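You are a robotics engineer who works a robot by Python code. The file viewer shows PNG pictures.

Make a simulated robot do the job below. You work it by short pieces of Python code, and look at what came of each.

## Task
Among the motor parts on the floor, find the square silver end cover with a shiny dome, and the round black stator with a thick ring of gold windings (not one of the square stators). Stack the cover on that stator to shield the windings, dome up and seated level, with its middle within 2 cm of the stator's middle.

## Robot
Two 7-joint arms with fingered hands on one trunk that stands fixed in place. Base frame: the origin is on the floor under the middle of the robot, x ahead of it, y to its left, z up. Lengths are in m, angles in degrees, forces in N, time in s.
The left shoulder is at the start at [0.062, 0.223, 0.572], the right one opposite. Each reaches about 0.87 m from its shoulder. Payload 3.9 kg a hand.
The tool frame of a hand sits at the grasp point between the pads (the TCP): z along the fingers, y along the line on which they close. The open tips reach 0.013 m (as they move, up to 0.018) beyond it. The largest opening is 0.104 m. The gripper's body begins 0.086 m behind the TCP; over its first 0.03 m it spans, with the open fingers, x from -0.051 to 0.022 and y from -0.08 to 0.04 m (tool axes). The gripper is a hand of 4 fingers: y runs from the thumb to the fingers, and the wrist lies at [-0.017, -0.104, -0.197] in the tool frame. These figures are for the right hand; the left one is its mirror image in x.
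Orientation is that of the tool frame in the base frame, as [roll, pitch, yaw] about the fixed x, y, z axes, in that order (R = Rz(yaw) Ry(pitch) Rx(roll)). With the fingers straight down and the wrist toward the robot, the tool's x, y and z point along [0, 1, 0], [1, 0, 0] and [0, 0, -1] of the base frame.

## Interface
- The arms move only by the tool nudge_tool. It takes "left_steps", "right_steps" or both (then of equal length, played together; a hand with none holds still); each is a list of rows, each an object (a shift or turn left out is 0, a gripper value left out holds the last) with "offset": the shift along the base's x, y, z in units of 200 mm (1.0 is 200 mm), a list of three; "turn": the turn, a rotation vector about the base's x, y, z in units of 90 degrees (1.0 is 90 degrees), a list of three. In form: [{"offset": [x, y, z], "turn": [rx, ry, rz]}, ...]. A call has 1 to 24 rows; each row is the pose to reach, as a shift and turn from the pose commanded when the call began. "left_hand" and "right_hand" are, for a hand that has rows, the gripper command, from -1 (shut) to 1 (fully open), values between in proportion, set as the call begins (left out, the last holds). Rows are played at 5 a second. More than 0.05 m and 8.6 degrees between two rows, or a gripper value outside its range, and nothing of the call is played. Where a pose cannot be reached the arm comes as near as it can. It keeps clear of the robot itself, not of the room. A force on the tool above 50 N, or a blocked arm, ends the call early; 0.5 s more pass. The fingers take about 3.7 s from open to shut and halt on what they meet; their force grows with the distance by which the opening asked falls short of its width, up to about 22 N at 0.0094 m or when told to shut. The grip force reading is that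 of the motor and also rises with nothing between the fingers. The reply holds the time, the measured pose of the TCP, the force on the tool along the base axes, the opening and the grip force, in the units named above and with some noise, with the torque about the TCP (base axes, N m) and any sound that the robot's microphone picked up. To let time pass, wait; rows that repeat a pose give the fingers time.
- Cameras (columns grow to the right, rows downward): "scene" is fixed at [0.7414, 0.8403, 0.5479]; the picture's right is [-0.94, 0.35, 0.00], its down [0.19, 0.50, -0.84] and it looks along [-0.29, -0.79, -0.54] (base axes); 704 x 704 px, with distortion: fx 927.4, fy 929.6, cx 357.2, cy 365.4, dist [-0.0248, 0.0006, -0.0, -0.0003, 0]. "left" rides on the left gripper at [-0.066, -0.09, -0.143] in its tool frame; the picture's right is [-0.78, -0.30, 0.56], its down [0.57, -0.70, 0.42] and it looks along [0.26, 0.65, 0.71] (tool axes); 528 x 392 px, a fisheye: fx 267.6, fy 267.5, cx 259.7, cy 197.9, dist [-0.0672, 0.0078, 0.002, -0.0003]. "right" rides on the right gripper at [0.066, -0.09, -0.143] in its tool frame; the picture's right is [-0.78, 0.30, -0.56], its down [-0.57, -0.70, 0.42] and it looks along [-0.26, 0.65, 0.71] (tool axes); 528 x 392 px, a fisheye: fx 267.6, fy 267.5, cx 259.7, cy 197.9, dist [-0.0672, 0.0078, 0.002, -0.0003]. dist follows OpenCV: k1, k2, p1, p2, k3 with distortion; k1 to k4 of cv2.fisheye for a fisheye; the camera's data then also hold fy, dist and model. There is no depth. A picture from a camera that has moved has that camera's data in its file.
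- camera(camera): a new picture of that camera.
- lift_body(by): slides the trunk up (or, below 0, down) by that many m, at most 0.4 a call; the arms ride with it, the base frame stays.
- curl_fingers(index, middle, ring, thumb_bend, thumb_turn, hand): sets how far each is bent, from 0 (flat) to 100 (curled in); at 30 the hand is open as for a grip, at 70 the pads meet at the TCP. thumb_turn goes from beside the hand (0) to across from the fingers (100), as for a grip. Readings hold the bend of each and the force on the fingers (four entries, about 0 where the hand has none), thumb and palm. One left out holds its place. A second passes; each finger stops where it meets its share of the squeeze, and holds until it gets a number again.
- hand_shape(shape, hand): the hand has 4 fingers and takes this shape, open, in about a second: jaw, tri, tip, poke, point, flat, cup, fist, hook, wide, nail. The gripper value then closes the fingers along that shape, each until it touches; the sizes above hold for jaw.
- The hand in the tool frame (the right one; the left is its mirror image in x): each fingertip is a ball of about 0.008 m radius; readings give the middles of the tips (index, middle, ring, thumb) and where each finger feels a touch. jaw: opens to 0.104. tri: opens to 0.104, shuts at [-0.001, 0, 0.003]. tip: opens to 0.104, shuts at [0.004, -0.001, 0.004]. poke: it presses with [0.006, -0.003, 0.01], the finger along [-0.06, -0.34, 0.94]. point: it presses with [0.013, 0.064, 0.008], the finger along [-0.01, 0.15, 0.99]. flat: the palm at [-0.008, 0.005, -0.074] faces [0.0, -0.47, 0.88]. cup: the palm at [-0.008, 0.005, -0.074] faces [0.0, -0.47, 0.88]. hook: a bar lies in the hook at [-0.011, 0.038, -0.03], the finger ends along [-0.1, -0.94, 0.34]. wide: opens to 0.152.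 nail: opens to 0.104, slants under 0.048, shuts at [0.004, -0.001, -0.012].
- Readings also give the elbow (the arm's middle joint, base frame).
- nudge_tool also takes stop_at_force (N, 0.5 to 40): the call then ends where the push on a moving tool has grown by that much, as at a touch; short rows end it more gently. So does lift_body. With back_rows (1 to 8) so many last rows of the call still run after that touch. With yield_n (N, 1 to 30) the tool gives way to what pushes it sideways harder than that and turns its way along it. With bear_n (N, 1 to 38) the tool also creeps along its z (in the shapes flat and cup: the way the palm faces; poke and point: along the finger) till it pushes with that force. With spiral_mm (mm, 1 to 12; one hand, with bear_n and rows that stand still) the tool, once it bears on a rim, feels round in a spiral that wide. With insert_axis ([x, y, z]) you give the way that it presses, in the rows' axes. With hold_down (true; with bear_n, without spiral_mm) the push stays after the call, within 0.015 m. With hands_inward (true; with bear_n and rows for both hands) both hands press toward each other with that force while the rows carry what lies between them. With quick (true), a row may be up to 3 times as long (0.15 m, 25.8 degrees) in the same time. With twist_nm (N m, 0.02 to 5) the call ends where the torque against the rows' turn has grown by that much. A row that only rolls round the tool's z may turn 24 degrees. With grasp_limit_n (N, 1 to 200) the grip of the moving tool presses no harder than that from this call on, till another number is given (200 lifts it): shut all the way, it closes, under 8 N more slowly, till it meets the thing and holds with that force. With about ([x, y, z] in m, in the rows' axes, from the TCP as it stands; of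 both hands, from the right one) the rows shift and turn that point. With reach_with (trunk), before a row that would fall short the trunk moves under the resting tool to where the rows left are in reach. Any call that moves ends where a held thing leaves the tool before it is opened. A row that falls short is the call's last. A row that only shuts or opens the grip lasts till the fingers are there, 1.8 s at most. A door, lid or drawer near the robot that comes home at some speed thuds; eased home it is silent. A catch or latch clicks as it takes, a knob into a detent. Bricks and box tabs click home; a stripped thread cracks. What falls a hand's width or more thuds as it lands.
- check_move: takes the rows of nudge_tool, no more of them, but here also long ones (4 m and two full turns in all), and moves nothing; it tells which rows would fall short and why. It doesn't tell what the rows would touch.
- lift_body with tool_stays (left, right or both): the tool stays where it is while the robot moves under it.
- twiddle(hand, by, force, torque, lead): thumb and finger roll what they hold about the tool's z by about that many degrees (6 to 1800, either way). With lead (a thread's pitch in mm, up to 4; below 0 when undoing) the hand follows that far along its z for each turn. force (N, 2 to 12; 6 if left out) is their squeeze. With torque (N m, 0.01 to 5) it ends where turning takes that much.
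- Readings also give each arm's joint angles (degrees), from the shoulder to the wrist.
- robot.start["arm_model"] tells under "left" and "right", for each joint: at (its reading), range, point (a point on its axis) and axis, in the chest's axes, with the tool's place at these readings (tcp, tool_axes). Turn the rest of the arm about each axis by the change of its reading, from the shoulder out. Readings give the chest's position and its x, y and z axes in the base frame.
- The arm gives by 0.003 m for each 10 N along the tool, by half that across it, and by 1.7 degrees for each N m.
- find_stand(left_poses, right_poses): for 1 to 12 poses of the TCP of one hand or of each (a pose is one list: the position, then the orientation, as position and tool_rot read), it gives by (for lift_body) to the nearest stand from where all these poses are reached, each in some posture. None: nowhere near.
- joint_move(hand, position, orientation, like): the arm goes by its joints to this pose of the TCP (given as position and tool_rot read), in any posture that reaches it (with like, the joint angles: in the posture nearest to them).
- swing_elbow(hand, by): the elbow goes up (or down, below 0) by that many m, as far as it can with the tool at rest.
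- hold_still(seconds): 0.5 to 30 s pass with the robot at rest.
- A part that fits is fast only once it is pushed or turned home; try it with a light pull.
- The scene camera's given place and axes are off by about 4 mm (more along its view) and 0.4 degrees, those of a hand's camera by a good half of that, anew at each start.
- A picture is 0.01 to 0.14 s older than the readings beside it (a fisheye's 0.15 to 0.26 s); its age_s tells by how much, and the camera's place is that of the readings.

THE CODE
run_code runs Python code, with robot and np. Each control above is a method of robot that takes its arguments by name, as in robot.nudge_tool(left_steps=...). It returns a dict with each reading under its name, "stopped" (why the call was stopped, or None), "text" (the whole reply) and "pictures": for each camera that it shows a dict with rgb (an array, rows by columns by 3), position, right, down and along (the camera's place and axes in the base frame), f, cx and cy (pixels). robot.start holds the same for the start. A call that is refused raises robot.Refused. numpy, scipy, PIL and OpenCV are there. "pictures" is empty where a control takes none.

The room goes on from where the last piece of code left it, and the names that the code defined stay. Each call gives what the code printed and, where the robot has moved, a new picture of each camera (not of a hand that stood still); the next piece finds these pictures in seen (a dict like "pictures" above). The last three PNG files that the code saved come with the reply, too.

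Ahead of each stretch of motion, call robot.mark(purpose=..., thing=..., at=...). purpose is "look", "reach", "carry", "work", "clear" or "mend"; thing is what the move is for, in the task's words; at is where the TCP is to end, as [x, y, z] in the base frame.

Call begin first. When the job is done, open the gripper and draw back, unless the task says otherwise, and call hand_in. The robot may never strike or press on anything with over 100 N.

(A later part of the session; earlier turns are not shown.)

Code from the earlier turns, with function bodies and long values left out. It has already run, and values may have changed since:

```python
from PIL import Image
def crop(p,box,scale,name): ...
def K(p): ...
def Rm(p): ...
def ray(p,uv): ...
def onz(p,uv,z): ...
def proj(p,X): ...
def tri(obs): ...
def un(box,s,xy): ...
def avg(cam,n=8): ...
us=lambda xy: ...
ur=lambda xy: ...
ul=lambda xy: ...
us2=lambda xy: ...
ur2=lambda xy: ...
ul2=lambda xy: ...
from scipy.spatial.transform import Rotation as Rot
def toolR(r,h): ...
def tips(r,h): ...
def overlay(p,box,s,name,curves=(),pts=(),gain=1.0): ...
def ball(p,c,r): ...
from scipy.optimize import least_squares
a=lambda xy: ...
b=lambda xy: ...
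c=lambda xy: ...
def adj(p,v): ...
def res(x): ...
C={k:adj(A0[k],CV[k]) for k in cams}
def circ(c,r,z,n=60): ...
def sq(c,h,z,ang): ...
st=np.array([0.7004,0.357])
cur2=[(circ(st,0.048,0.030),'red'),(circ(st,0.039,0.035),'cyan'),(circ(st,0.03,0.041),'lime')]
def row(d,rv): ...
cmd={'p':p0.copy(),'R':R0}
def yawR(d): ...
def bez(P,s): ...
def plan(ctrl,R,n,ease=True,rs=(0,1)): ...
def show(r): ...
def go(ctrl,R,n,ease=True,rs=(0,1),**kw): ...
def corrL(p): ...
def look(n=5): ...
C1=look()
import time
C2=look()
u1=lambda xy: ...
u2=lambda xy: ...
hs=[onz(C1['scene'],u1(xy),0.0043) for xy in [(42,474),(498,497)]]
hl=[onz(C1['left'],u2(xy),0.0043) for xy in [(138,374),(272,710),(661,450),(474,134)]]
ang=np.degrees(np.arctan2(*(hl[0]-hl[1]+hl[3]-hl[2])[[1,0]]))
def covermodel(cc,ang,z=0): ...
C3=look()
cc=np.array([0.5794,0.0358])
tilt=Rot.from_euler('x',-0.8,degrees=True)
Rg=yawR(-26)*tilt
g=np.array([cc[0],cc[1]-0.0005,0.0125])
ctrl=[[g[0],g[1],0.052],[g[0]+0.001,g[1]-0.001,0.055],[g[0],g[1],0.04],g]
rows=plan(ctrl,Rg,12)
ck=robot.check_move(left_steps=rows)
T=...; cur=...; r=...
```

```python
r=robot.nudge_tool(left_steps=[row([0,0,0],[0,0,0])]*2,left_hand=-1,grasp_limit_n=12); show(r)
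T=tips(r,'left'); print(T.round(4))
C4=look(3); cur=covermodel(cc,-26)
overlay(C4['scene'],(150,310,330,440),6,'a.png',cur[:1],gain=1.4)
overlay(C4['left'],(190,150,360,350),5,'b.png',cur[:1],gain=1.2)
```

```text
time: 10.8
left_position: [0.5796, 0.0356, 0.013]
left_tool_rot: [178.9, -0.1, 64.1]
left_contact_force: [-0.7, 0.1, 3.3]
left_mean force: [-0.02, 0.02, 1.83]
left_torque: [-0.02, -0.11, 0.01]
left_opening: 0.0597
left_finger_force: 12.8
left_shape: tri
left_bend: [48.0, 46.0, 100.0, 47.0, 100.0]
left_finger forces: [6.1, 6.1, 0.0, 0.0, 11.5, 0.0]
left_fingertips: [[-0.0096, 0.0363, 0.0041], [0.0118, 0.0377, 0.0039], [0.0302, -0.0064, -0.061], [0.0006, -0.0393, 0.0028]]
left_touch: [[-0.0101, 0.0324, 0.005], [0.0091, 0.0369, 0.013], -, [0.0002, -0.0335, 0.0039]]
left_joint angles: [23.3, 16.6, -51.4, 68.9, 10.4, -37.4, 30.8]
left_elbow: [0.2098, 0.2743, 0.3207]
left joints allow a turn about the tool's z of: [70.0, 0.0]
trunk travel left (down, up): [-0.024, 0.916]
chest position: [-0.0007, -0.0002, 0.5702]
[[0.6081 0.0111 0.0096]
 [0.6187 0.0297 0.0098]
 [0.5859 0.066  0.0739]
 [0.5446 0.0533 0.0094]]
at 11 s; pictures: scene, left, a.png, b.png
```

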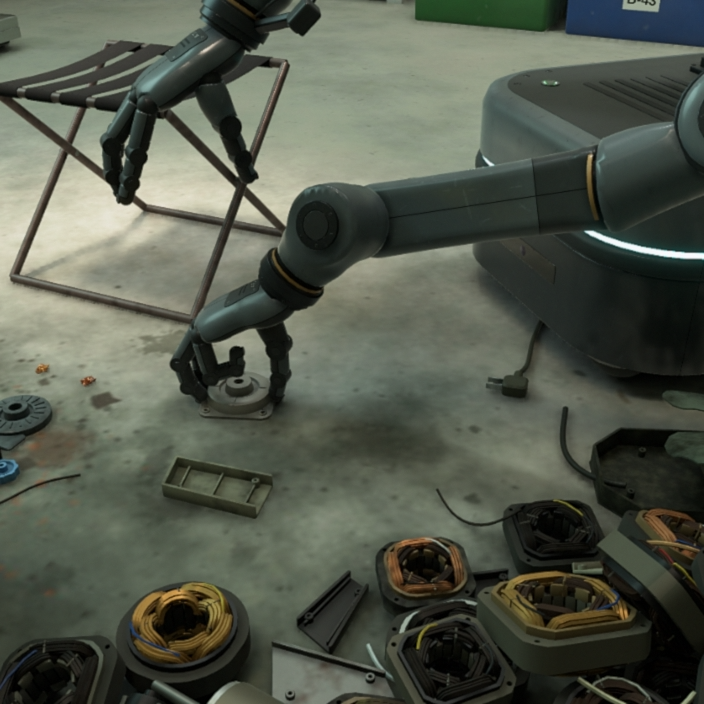

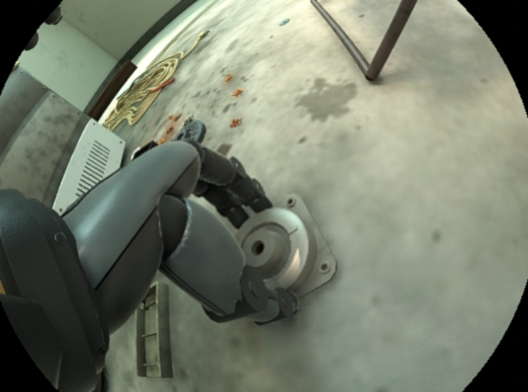

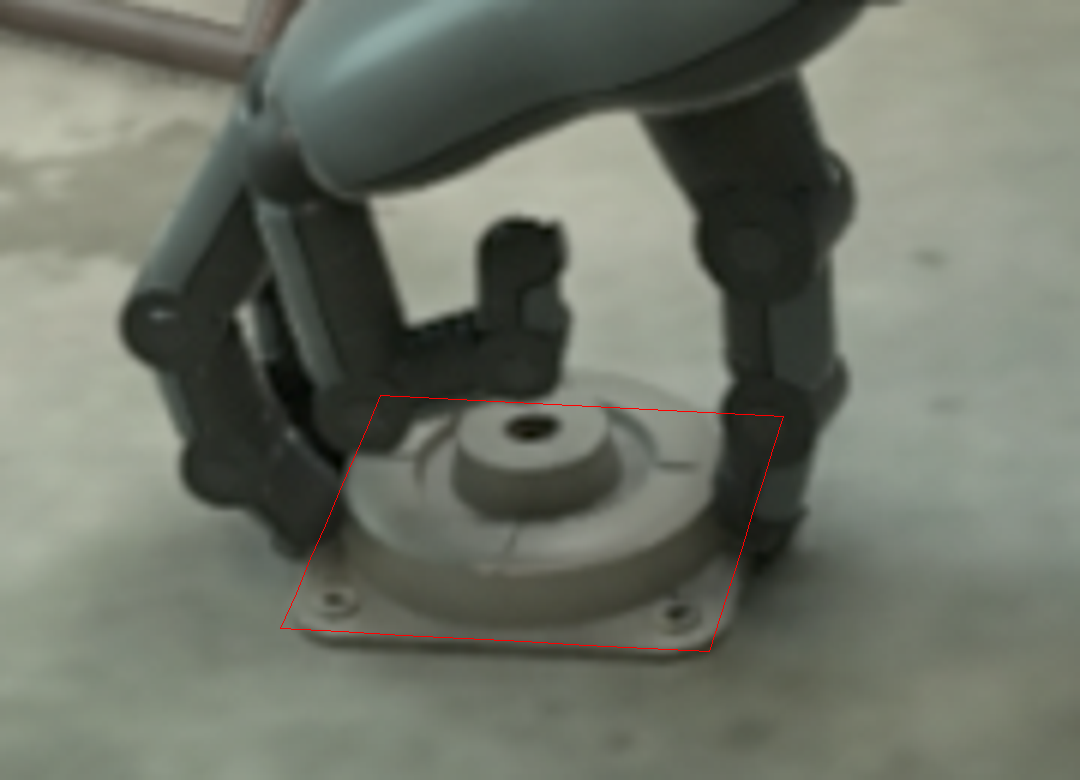

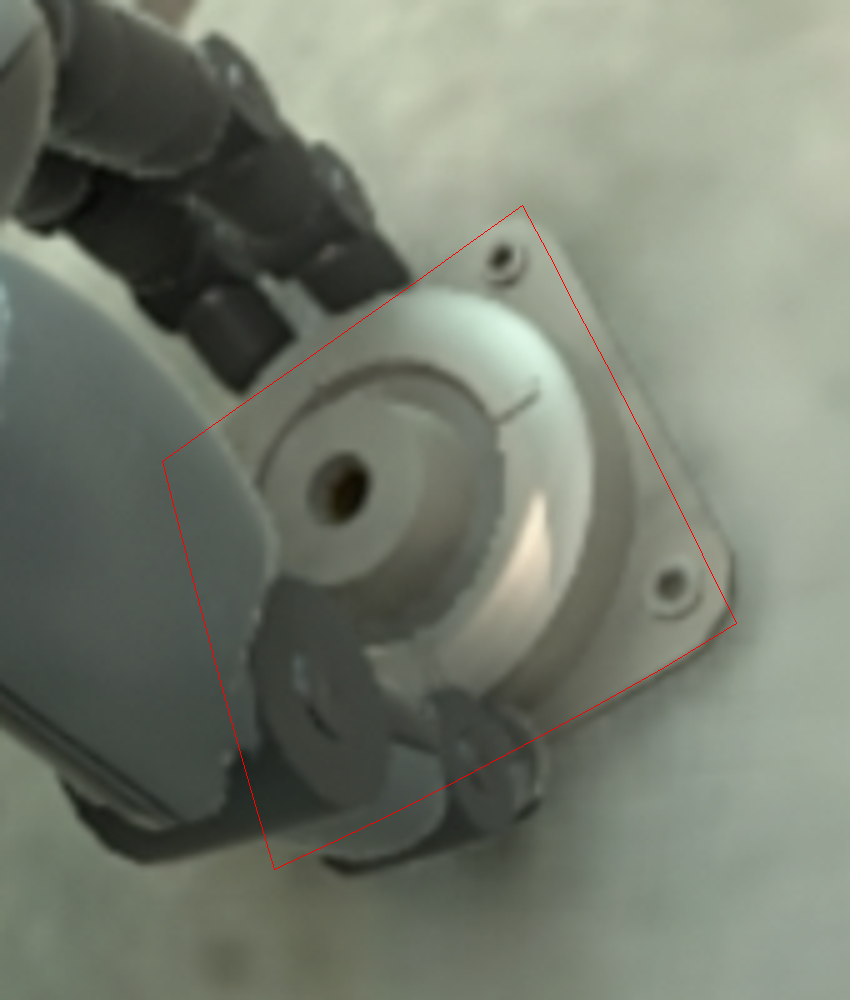

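```python
rg=r; Cg=C4
Rp=yawR(0)*Rot.from_euler('x',-1.0,degrees=True)
hov=np.array([st[0],st[1],0.072])
ctrl=[[g[0],g[1],0.045],[g[0],g[1]+0.01,0.075],[0.65,0.24,0.10],[st[0],st[1],0.10],hov]
rows=plan(ctrl,Rp,22,rs=(0.2,0.9))
for q in rows:
    print((cmd['p']+np.array(q['offset'])*0.2).round(3),end=' ')
ck=robot.check_move(left_steps=rows); print(ck['text'])
if 'every row' in ck['text']:
    robot.mark(purpose='carry',thing='square silver end cover',at=[float(st[0]),float(st[1]),0.055])
    r=go(ctrl,Rp,22,rs=(0.2,0.9))
    C5=look(4); pz=np.array(r['left_position'])
    cur=covermodel(pz[:2],0,pz[2]-0.013)
    overlay(C5['scene'],(80,510,300,704),5,'a.png',[cur[0],cur[4],cur2[0]],gain=1.6)
    overlay(C5['left'],(190,150,360,350),5,'b.png',[cur[0],cur[4],cur2[0]],gain=1.2)
    overlay(C5['right'],(0,45,110,155),8,'c.png',[cur[0],cur[4],cur2[0]],gain=1.5)
```

```text
[0.579 0.035 0.016] [0.579 0.036 0.02 ] [0.58  0.037 0.026] [0.58  0.039 0.032] [0.582 0.044 0.038] [0.585 0.052 0.046] [0.589 0.065 0.053] [0.595 0.082 0.06 ] [0.603 0.105 0.068] [0.613 0.132 0.074] [0.624 0.163 0.08 ] [0.636 0.195 0.085] [0.649 0.228 0.088] [0.661 0.259 0.09 ] [0.672 0.287 0.09 ] [0.681 0.31  0.09 ] [0.688 0.328 0.088] [0.694 0.341 0.085] [0.697 0.349 0.082] [0.699 0.354 0.078] [0.7   0.356 0.075] [0.7   0.357 0.072] every row is in reach
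left fingertips at the last pose, as now bent (base frame): [[0.737, 0.348, 0.069], [0.739, 0.369, 0.069], [0.693, 0.388, 0.133], [0.662, 0.359, 0.069]]
time: 15.5
left_position: [0.6996, 0.3587, 0.0738]
left_tool_rot: [178.9, -0.2, 90.0]
left_contact_force: [0.9, 0.3, -0.8]
left_torque: [-0.01, 0.05, -0.01]
left_opening: 0.0598
left_finger_force: 11.4
left_shape: tri
left_bend: [47.0, 46.0, 100.0, 47.0, 100.0]
left_finger forces: [6.3, 4.8, 0.0, 0.0, 11.3, 0.1]
left_fingertips: [[-0.0097, 0.0365, 0.0038], [0.0118, 0.0377, 0.0039], [0.0293, -0.0039, -0.0635], [-0.0002, -0.0392, 0.0032]]
left_touch: [[-0.009, 0.0318, 0.0047], [0.0067, 0.0384, 0.0125], -, [-0.0021, -0.0333, 0.0041]]
left_joint angles: [34.8, 33.4, -36.3, 49.8, 38.9, -33.9, 17.3]
left_elbow: [0.2628, 0.3459, 0.3861]
left joints allow a turn about the tool's z of: [10.0, -60.0]
trunk travel left (down, up): [-0.024, 0.916]
chest position: [-0.0004, -0.0001, 0.5701]
at 16 s; pictures: scene, left, a.png, b.png, c.png
```

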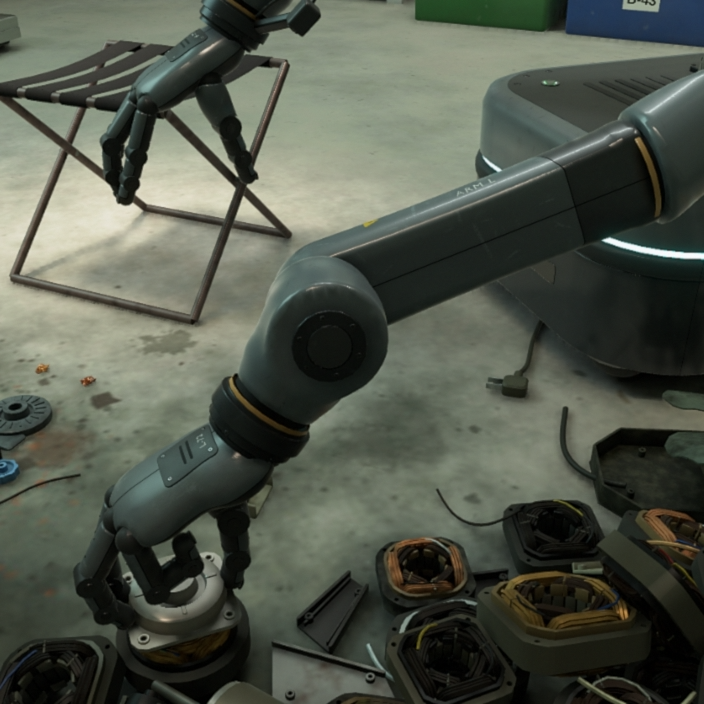

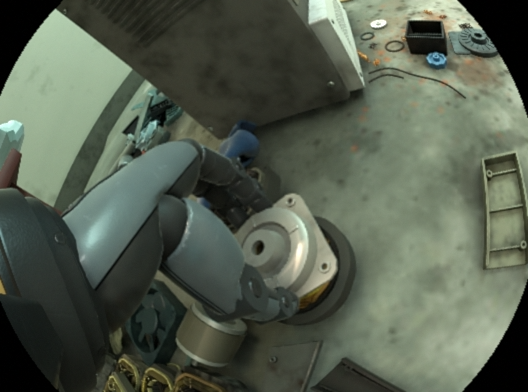

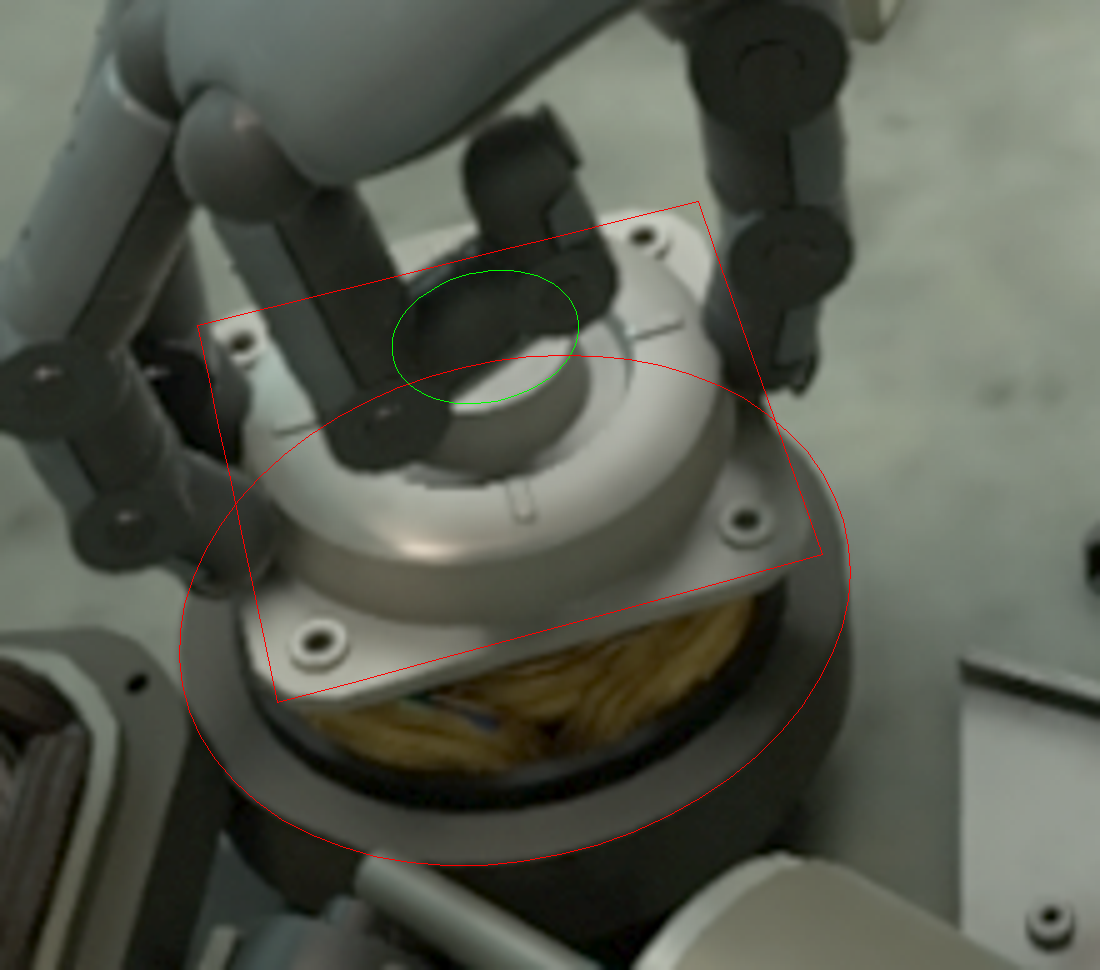

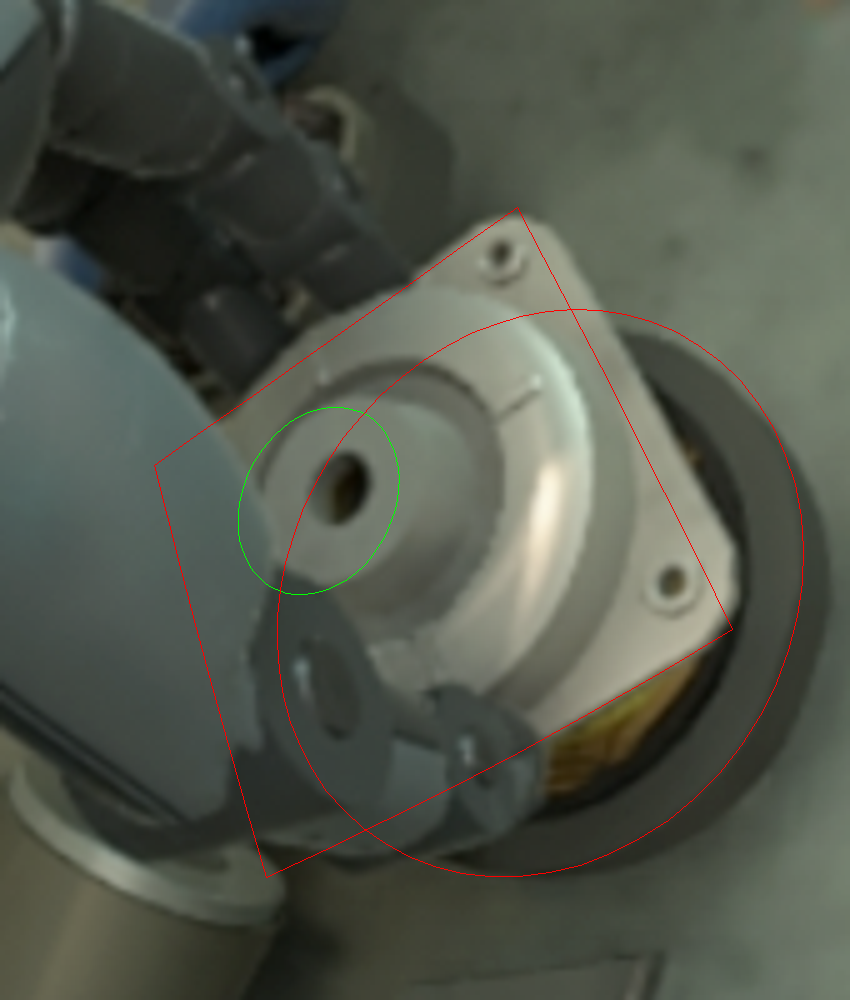

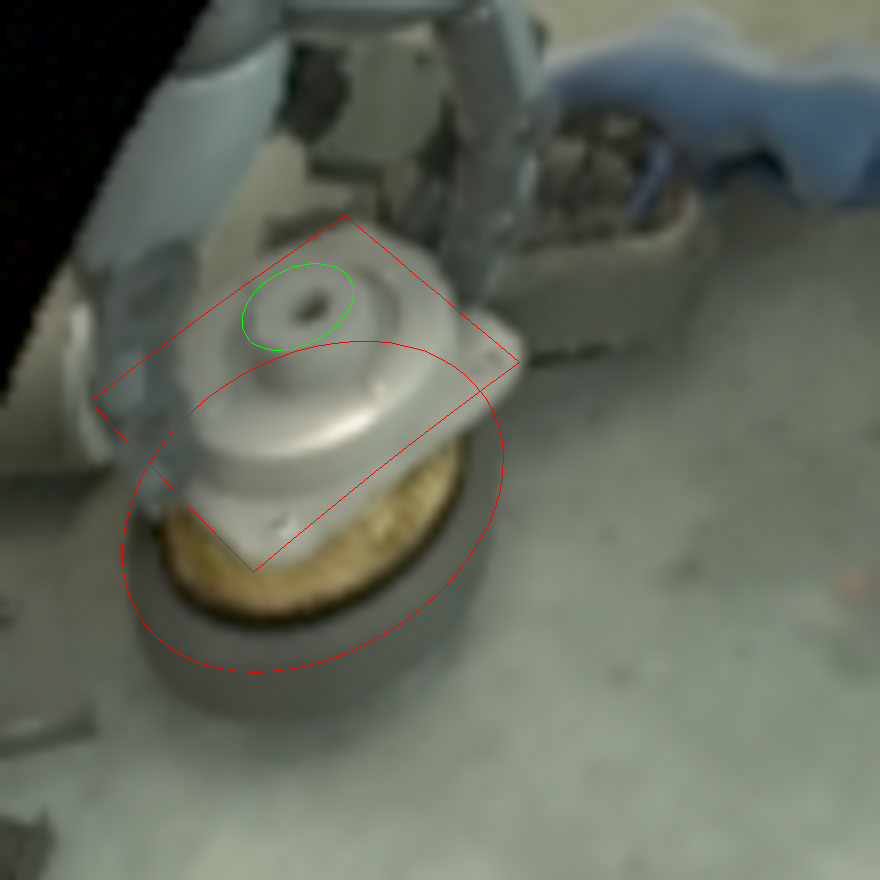

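```python
r=robot.nudge_tool(left_steps=[row([-0.0005*min(1,d/0.012),-0.0003*min(1,d/0.012),-d],[0,0,0]) for d in (0.004,0.008,0.012,0.015,0.017,0.0185,0.020,0.0215,0.023,0.0245,0.026,0.0275)],stop_at_force=3); show(r)
C6=look(4); pz=np.array(r['left_position'])
cur=covermodel(st,0,pz[2]-0.013)
overlay(C6['scene'],(80,510,300,704),5,'a.png',[cur[0],cur2[0]],gain=1.6)
overlay(C6['left'],(190,150,380,350),5,'b.png',[cur[0],cur2[0]],gain=1.2)
```

```text
time: 17.4
left_position: [0.7002, 0.3577, 0.0559]
left_tool_rot: [178.9, -0.3, 90.0]
left_contact_force: [0.0, 0.4, 1.1]
left_torque: [0.0, 0.01, 0.04]
left_opening: 0.0598
left_finger_force: 12.1
left_shape: tri
left_bend: [47.0, 46.0, 100.0, 47.0, 100.0]
left_finger forces: [6.4, 5.3, 0.1, 0.0, 11.8, 0.0]
left_fingertips: [[-0.0097, 0.0365, 0.0038], [0.0118, 0.0377, 0.0039], [0.0293, -0.0039, -0.0635], [-0.0002, -0.0392, 0.0032]]
left_touch: [[-0.0094, 0.0307, 0.0059], [0.0073, 0.0369, 0.0129], -, [-0.0012, -0.0331, 0.0042]]
left_joint angles: [36.2, 31.2, -37.1, 44.3, 40.1, -31.0, 15.2]
left_elbow: [0.2711, 0.3355, 0.3845]
left joints allow a turn about the tool's z of: [10.0, -60.0]
trunk travel left (down, up): [-0.024, 0.916]
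chest position: [-0.0005, -0.0002, 0.5701]
stopped in row 7 (left hand): the force on the tool changed by as much as was asked; the commanded pose now lies on the row's line, as far along as the tool got
at 17 s; pictures: scene, left, a.png, b.png
```

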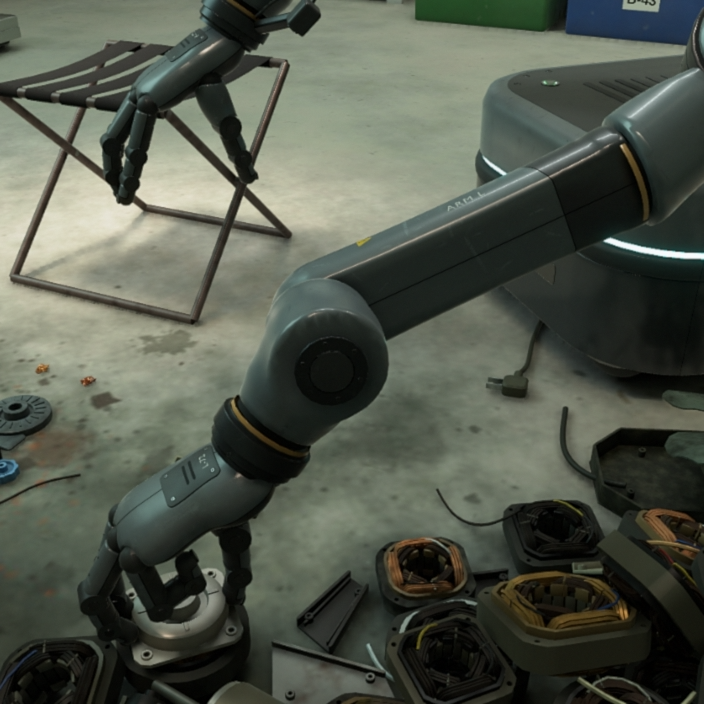

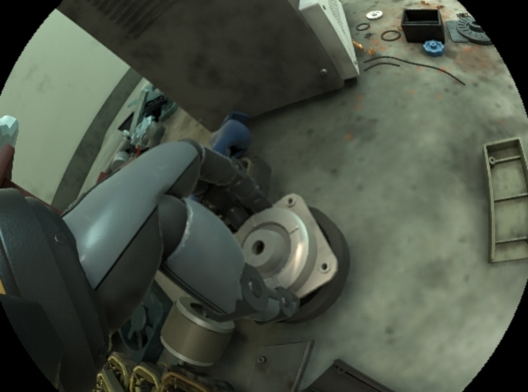

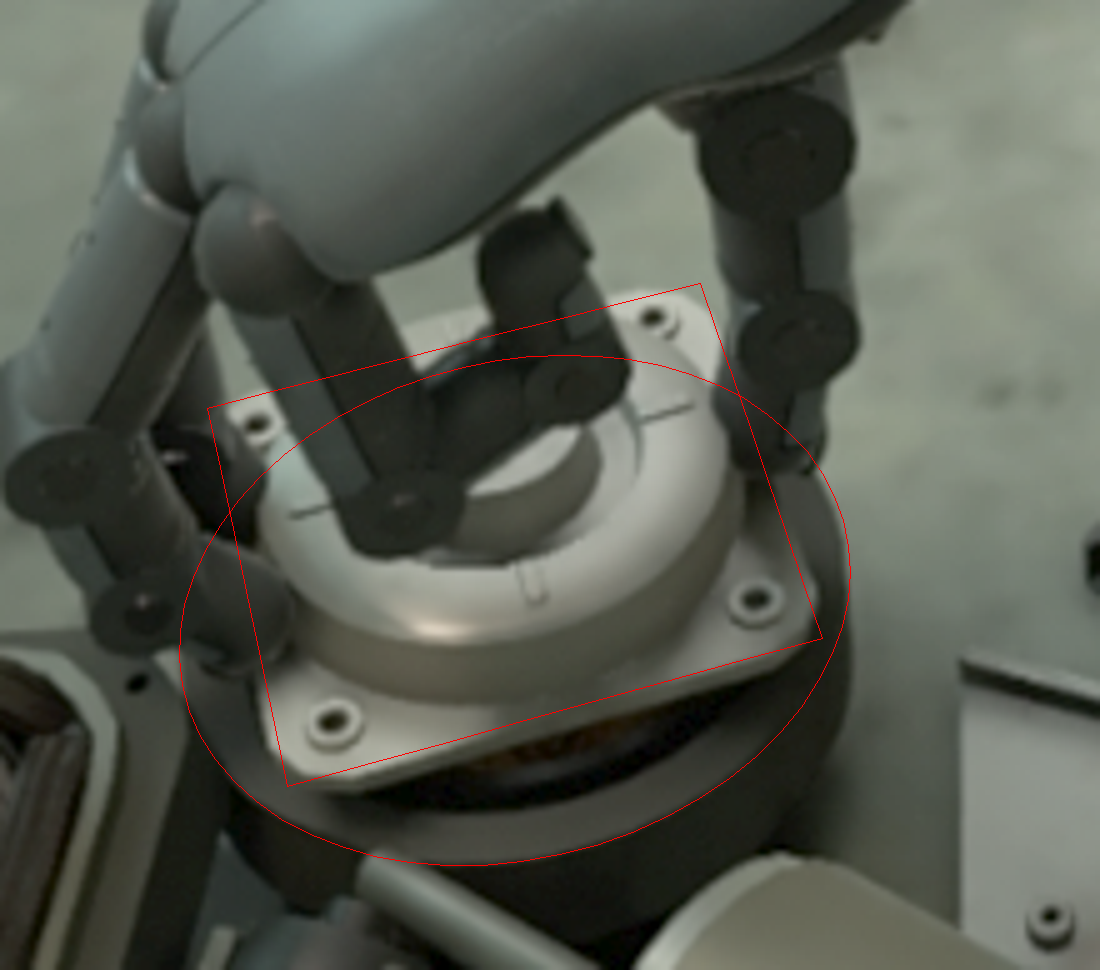

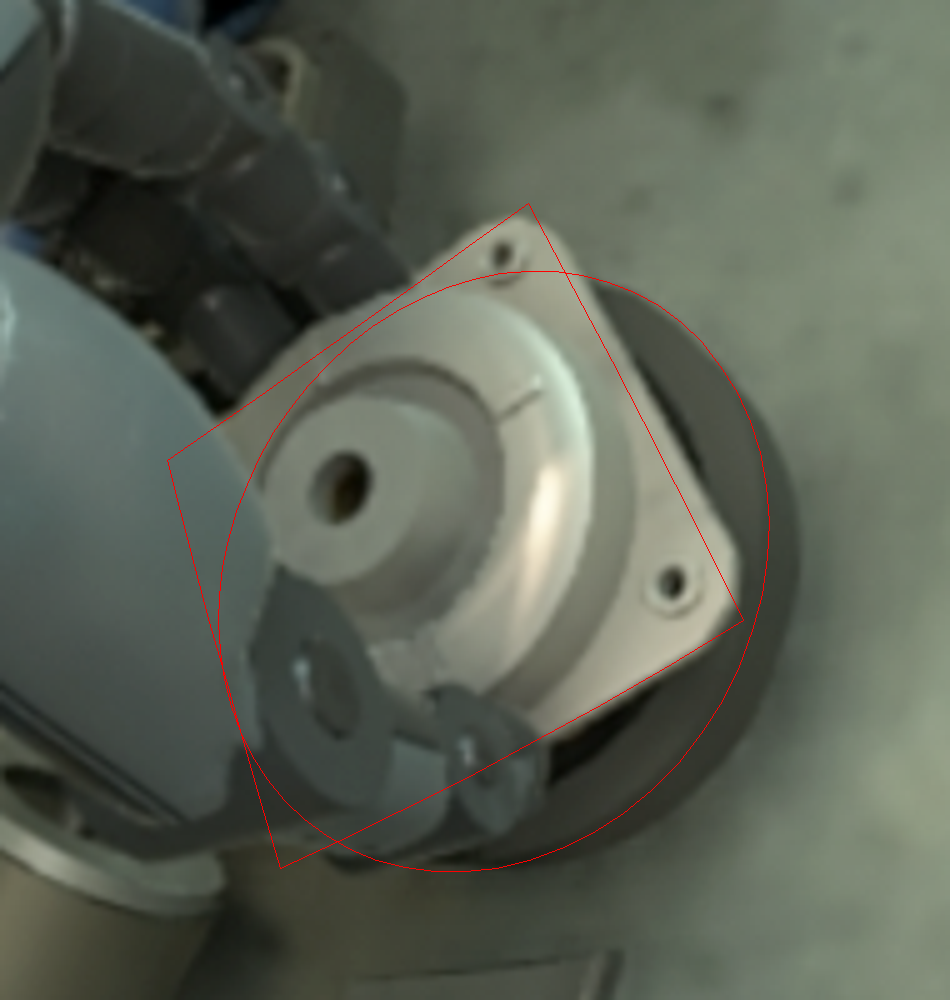

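```python
cmd['p']=np.array([0.6999,0.3567,0.055])
end=np.array([0.60,0.36,0.20])
robot.mark(purpose='clear',thing='square silver end cover',at=[float(v) for v in end])
r=robot.nudge_tool(left_steps=[row([0,0,0],[0,0,0])],left_hand=0.58); show(r)
if r['left_opening']>0.076 and max(r['left_finger forces'])<1:
    r=go([[0.70,0.3567,0.11],[0.69,0.357,0.17],end],Rp,11,left_hand=1)
C7=look(6)
cur=covermodel(st,0,0.043)
overlay(C7['scene'],(80,540,300,704),5,'a.png',[cur[0],cur[4],cur2[0]],gain=1.4)
u,v=proj(C7['left'],[st[0],st[1],0.04])[0].astype(int); bl=(u-55,v-55,u+55,v+55); print(bl)
overlay(C7['left'],bl,8,'b.png',[cur[0],cur[4],cur2[0]],gain=1.2)
overlay(C7['right'],(0,45,110,155),8,'c.png',[cur[0],cur[4],cur2[0]],gain=1.3)
```

```text
time: 18.9
left_position: [0.7001, 0.3577, 0.0556]
left_tool_rot: [178.9, -0.3, 90.0]
left_contact_force: [0.4, 0.3, 1.1]
left_mean force: [-0.09, 0.06, 0.46]
left_torque: [-0.01, -0.01, 0.01]
left_opening: 0.0825
left_finger_force: 0.0
left_shape: tri
left_bend: [39.0, 38.0, 96.0, 38.0, 99.0]
left_finger forces: [0.0, 0.0, 0.0, 0.1, 0.0, 0.0]
left_fingertips: [[-0.0113, 0.0476, 0.0034], [0.0109, 0.049, 0.004], [0.0302, -0.0072, -0.0546], [-0.0004, -0.0504, 0.003]]
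left_joint angles: [36.2, 31.1, -37.1, 44.3, 40.2, -31.0, 15.2]
left_elbow: [0.2711, 0.3355, 0.3845]
left joints allow a turn about the tool's z of: [10.0, -60.0]
trunk travel left (down, up): [-0.024, 0.916]
chest position: [-0.0005, -0.0002, 0.5701]
time: 21.4
left_position: [0.6014, 0.3607, 0.2018]
left_tool_rot: [178.8, -0.3, 90.0]
left_contact_force: [-0.9, 0.7, -0.3]
left_torque: [-0.03, 0.01, 0.0]
left_opening: 0.1026
left_finger_force: 0.1
left_shape: tri
left_bend: [33.0, 30.0, 95.0, 34.0, 98.0]
left_finger forces: [0.0, 0.1, 0.0, 0.1, 0.0, 0.0]
left_fingertips: [[-0.0127, 0.0549, 0.0032], [0.011, 0.0604, 0.0035], [0.0292, -0.0071, -0.0541], [0.0001, -0.0599, 0.0012]]
left_joint angles: [11.5, 54.3, -22.9, 100.7, 35.0, -54.7, 31.7]
left_elbow: [0.1497, 0.4478, 0.4007]
left joints allow a turn about the tool's z of: [120.0, -160.0]
trunk travel left (down, up): [-0.024, 0.916]
chest position: [-0.0007, -0.0006, 0.571]
(np.int64(256), np.int64(168), np.int64(366), np.int64(278))
at 21 s; pictures: scene, left, a.png, b.png, c.png
```

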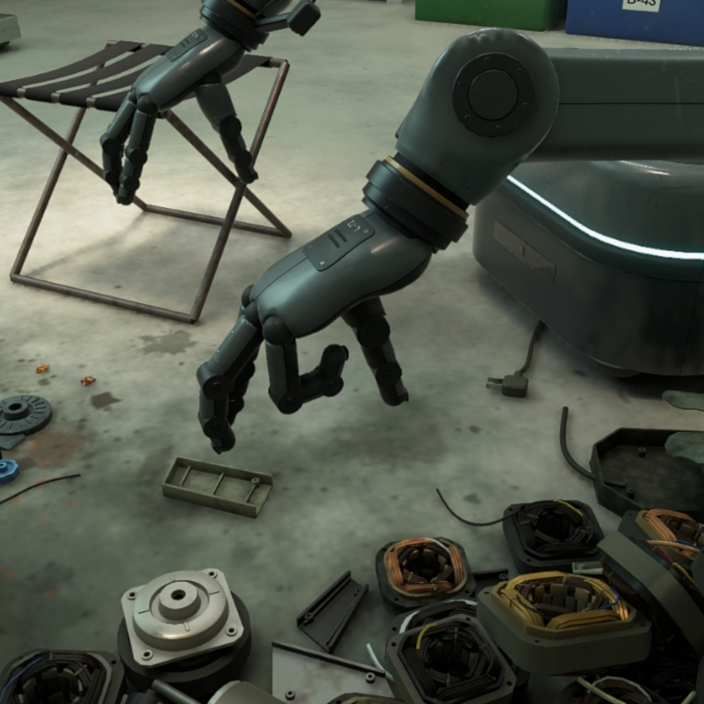

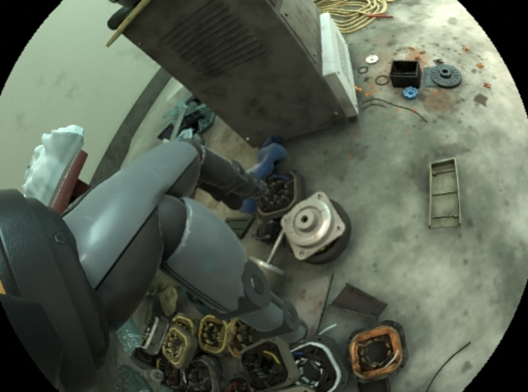

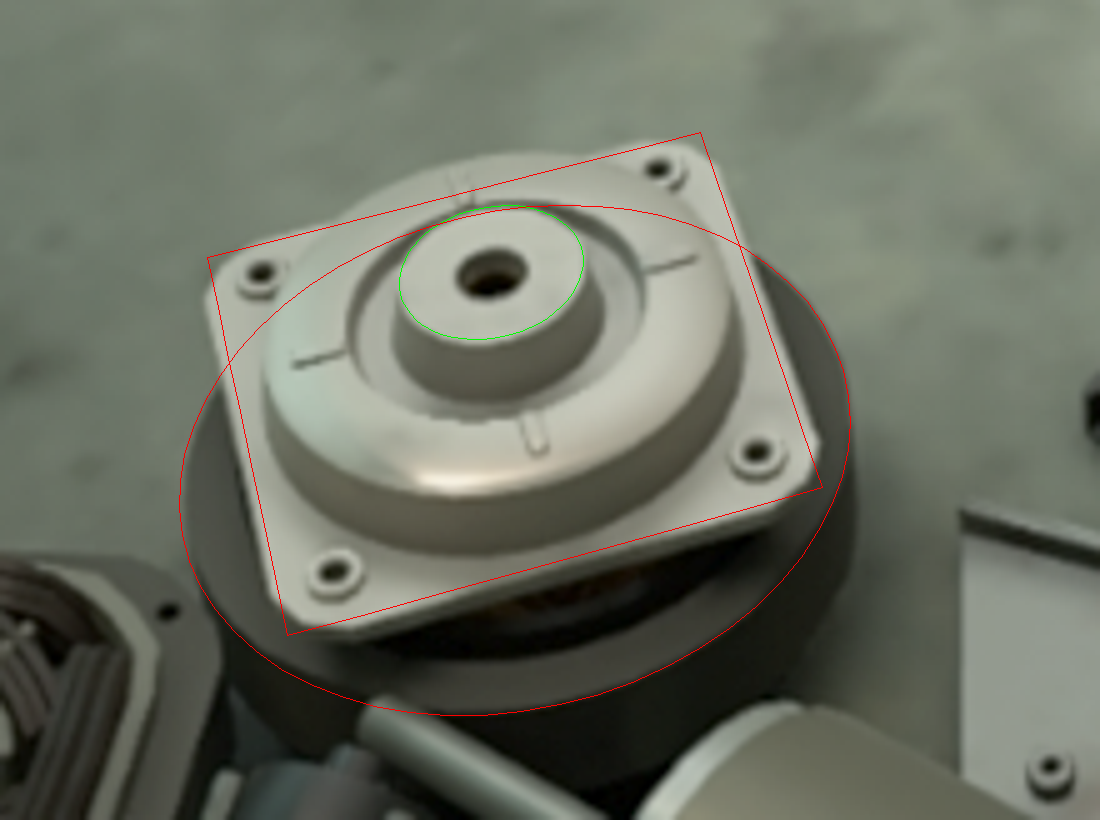

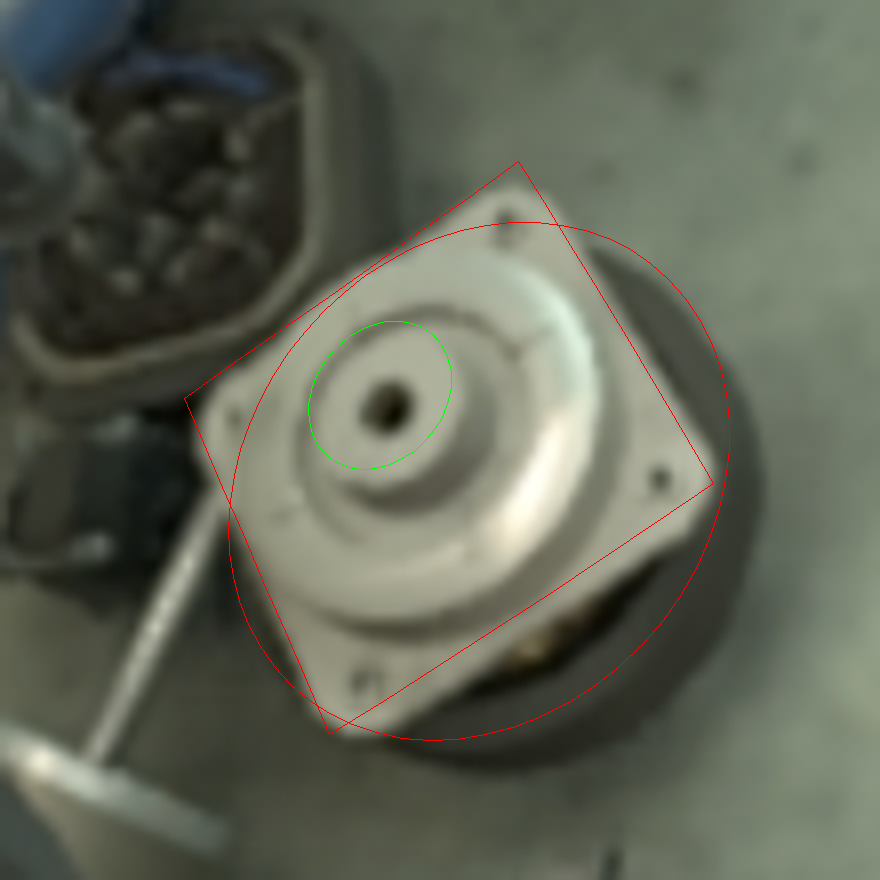

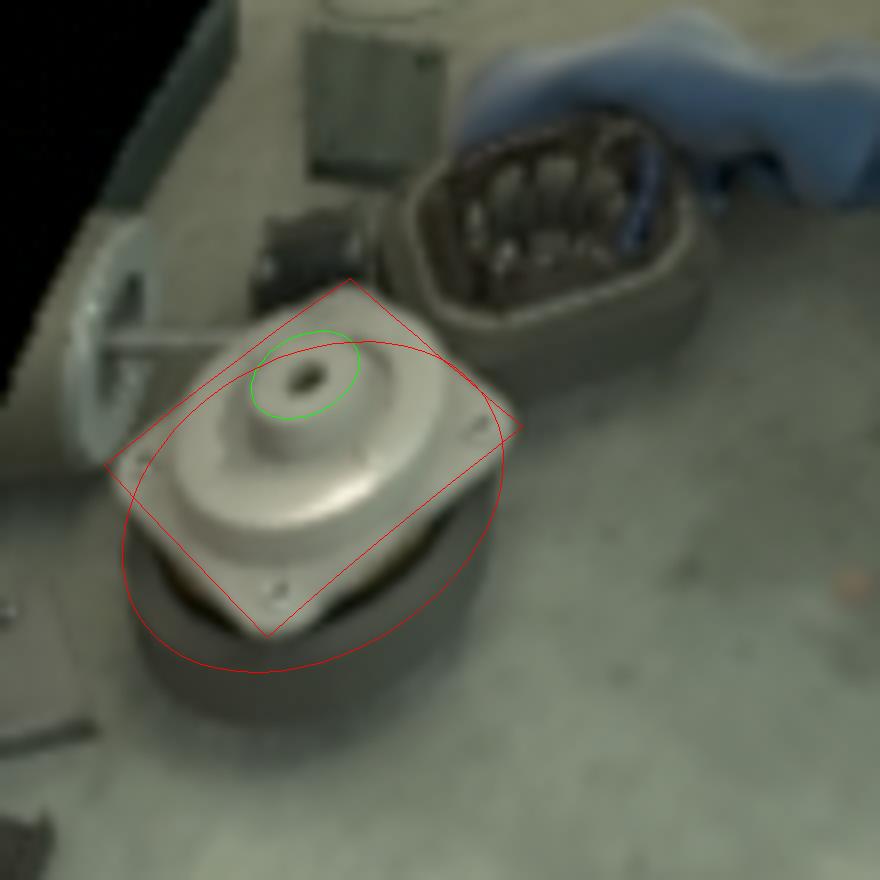

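```python
C8=look(6)
def side(ims,name):
    W=sum(i.width for i in ims); H=max(i.height for i in ims); o=Image.new('RGB',(W,H)); x=0
    for i in ims: o.paste(i,(x,0)); x+=i.width
    o.save(name)
side([overlay(c['scene'],(0,600,150,704),4,'t.jpg',gain=1.9) for c in (C,C6,C8)],'a.png')
side([overlay(c['right'],(30,35,130,115),6,'t.jpg',gain=1.8) for c in (C,C6,C8)],'b.png')
ims=[]
for c,h in ((C,40),(C8,55)):
    u,v=proj(c['left'],[0.80,0.39,0.03])[0].astype(int); ims.append(overlay(c['left'],(u-h,v-h,u+h,v+h),440/h,'t.jpg',gain=1.8)); print(u,v,h)
side(ims,'c.png')
```

```text
289 130 40
273 191 55
at 21 s; pictures: a.png, b.png, c.png
```

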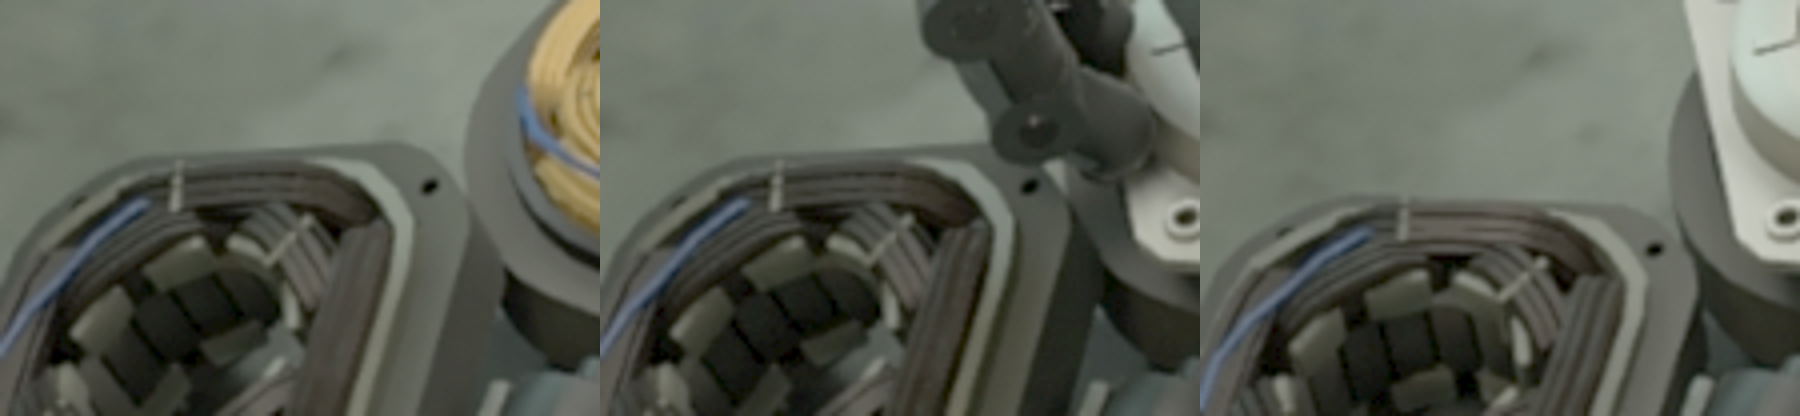

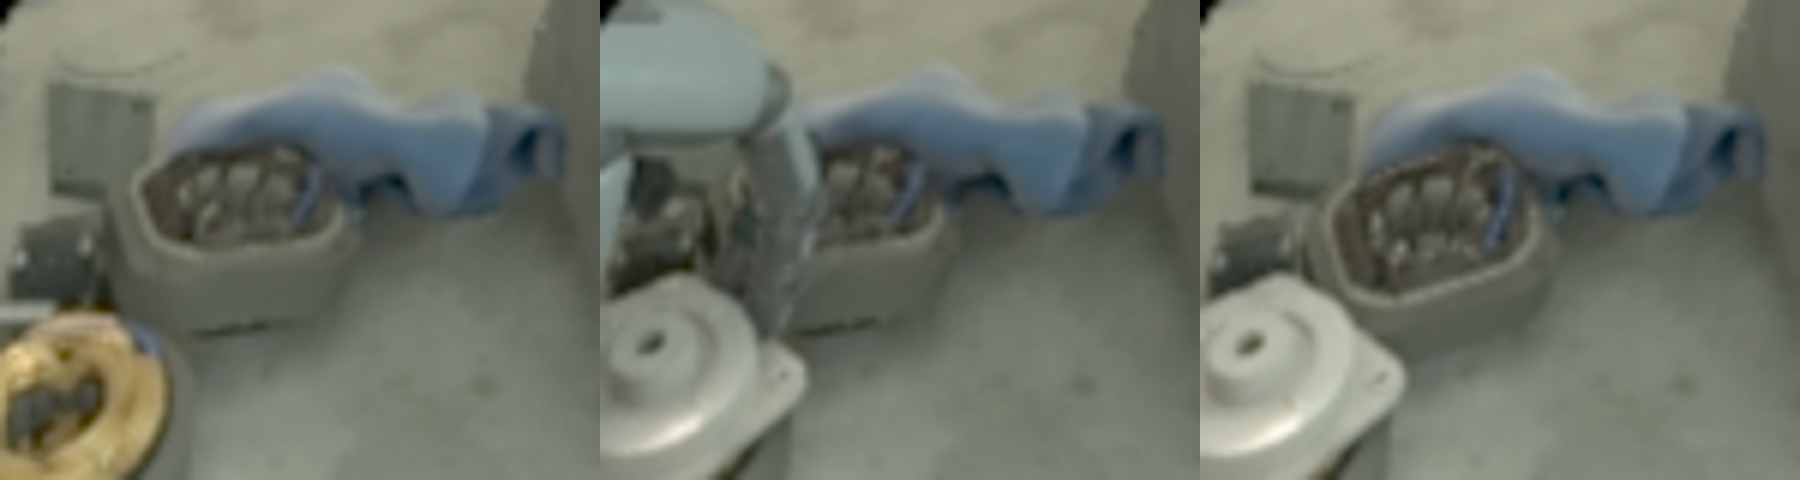

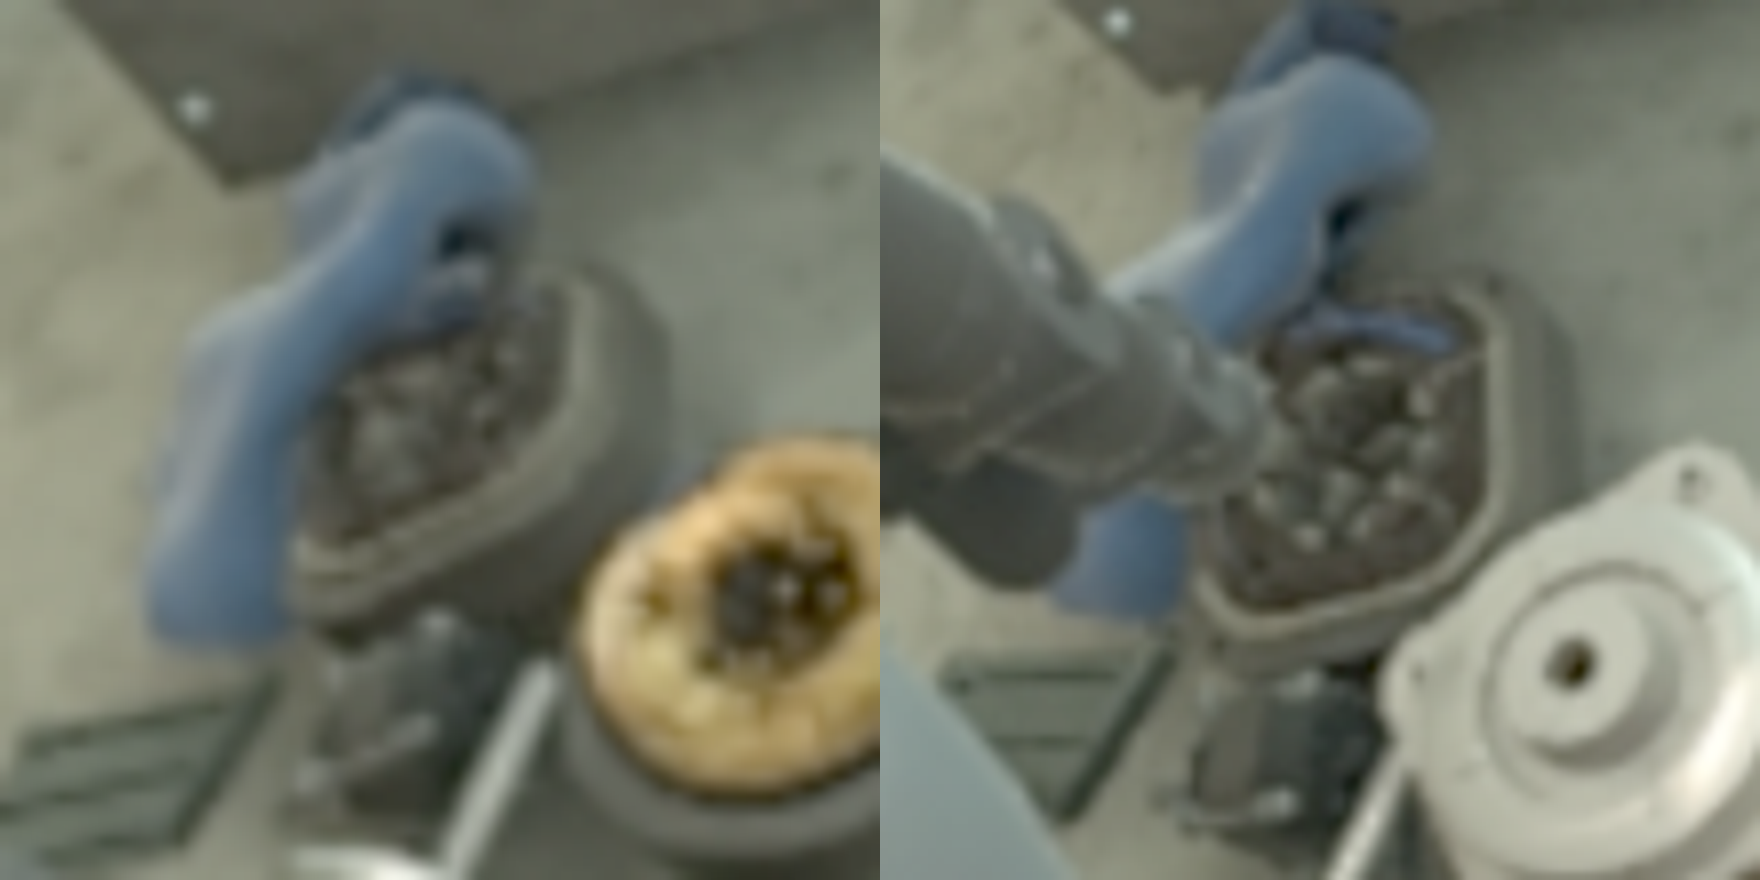

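```python
us3=lambda xy:un((0,600),4,xy); ur3=lambda xy:un((30,35),6,xy)
before={'scene':[us3(p) for p in [(50,240),(75,208),(110,180),(320,160),(360,170),(390,195),(404,225),(392,280),(375,340),(360,400)]],
'right':[ur3(p) for p in [(150,170),(134,192),(143,220),(160,245),(200,252),(250,251),(300,247),(328,235),(340,210)]],
'left':[un((249,90),11,p) for p in [(545,280),(575,292),(575,350),(565,405),(530,450),(460,495),(390,540),(345,568),(305,565)]]}
after={'scene':[us3(p) for p in [(65,265),(90,240),(130,210),(350,212),(390,226),(420,252),(435,285),(422,340),(405,395)]],
'right':[ur3(p) for p in [(150,185),(130,212),(136,250),(152,287),(190,300),(240,285),(290,267),(322,250),(333,220)]],
'left':[un((218,136),8,p) for p in [(575,290),(607,320),(613,400),(612,480),(590,535),(545,580),(470,605),(390,628),(345,615),(322,585)]]}
def rim(h,rc,n=40):
    P=[]
    for k in range(4):
        t=np.radians(90*k+np.linspace(0,90,n)); c=(h-rc)*2**.5*np.array([np.cos(np.radians(90*k+45)),np.sin(np.radians(90*k+45))])
        P.append(c+rc*np.c_[np.cos(t),np.sin(t)])
    P=np.concatenate(P+[P[0][:1]]); return np.c_[P,np.zeros(len(P))]
def segd(uv,q):
    a,b=uv[:-1],uv[1:]; t=np.clip(((q-a)*(b-a)).sum(1)/(((b-a)**2).sum(1)+1e-12),0,1); return np.linalg.norm(a+t[:,None]*(b-a)-q,axis=1).min()
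def res2(x):
    M=rim(x[12],x[13]); out=[]
    for i,(cs,ob) in enumerate(((C,before),(C8,after))):
        W=Rot.from_rotvec(x[6*i+3:6*i+6]).apply(M)+x[6*i:6*i+3]
        for k,L in ob.items():
            uv=proj(cs[k],W); out+=[segd(uv,np.array(q)) for q in L]
    return np.array(out)
sols=[]
for yaw in (-0.6,-0.4,-0.2,0.2):
    s=least_squares(res2,np.r_[0.795,0.39,0.04,0,0.2,yaw,0.79,0.39,0.04,0,0,yaw,0.035,0.014],x_scale=[.001]*3+[.03]*3+[.001]*3+[.03]*3+[.001]*2); sols.append(s)
for s in sorted(sols,key=lambda s:s.cost)[:3]:
    x=s.x; Ra,Rb=Rot.from_rotvec(x[3:6]),Rot.from_rotvec(x[9:12])
    print(round(s.cost,1),x[:3].round(4),x[6:9].round(4),x[12:].round(4),'tilt',np.degrees(np.arccos([Ra.as_matrix()[2,2],Rb.as_matrix()[2,2]])).round(1),'turn',np.degrees((Rb*Ra.inv()).magnitude()).round(1),'shift',np.linalg.norm(x[:3]-x[6:9]).round(4))
# cover
u4=lambda xy:un((80,540),5,xy); u5=lambda xy:un(bl,8,xy); u6=lambda xy:un((0,45),8,xy)
H=[]
for s_,l_,r_ in [((491,274),(386,406),(306,379)),((260,274),(506,225),(481,426)),((659,170),(660,481),(279,590)),((757,452),(367,681),(143,460)),((333,571),(236,416),None)]:
    ob=[(C7['scene'],u4(s_)),(C7['left'],u5(l_))]+([(C7['right'],u6(r_))] if r_ else [])
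    X,e=tri(ob); H.append(X); print(X.round(4),e)
print('offset',(np.mean(H[1:],0)[:2]-st).round(4))
```

```text
13.0 [0.7974 0.3852 0.0401] [0.7951 0.3858 0.0322] [0.0346 0.0204] tilt [15.3  2.6] turn 14.2 shift 0.0082
13.0 [0.7974 0.3852 0.0401] [0.7951 0.3858 0.0322] [0.0346 0.0204] tilt [15.3  2.6] turn 14.2 shift 0.0082
13.0 [0.7974 0.3852 0.0401] [0.7951 0.3858 0.0322] [0.0346 0.0204] tilt [15.3  2.6] turn 14.2 shift 0.0082
[0.7    0.3568 0.0637] [0.0007, 0.0012, 0.0005]
[0.7299 0.3273 0.0457] [0.0011, 0.0019, 0.0009]
[0.6707 0.3269 0.0463] [0.0006, 0.0017, 0.0011]
[0.6697 0.3851 0.046 ] [0.0008, 0.0016, 0.0011]
[0.7289 0.386  0.0455] [0.0012, 0.0012]
offset [-0.0006 -0.0007]
at 21 s; pictures: none, as the robot has not moved
```

Request:
hand_in()

```text
Handed in.
```

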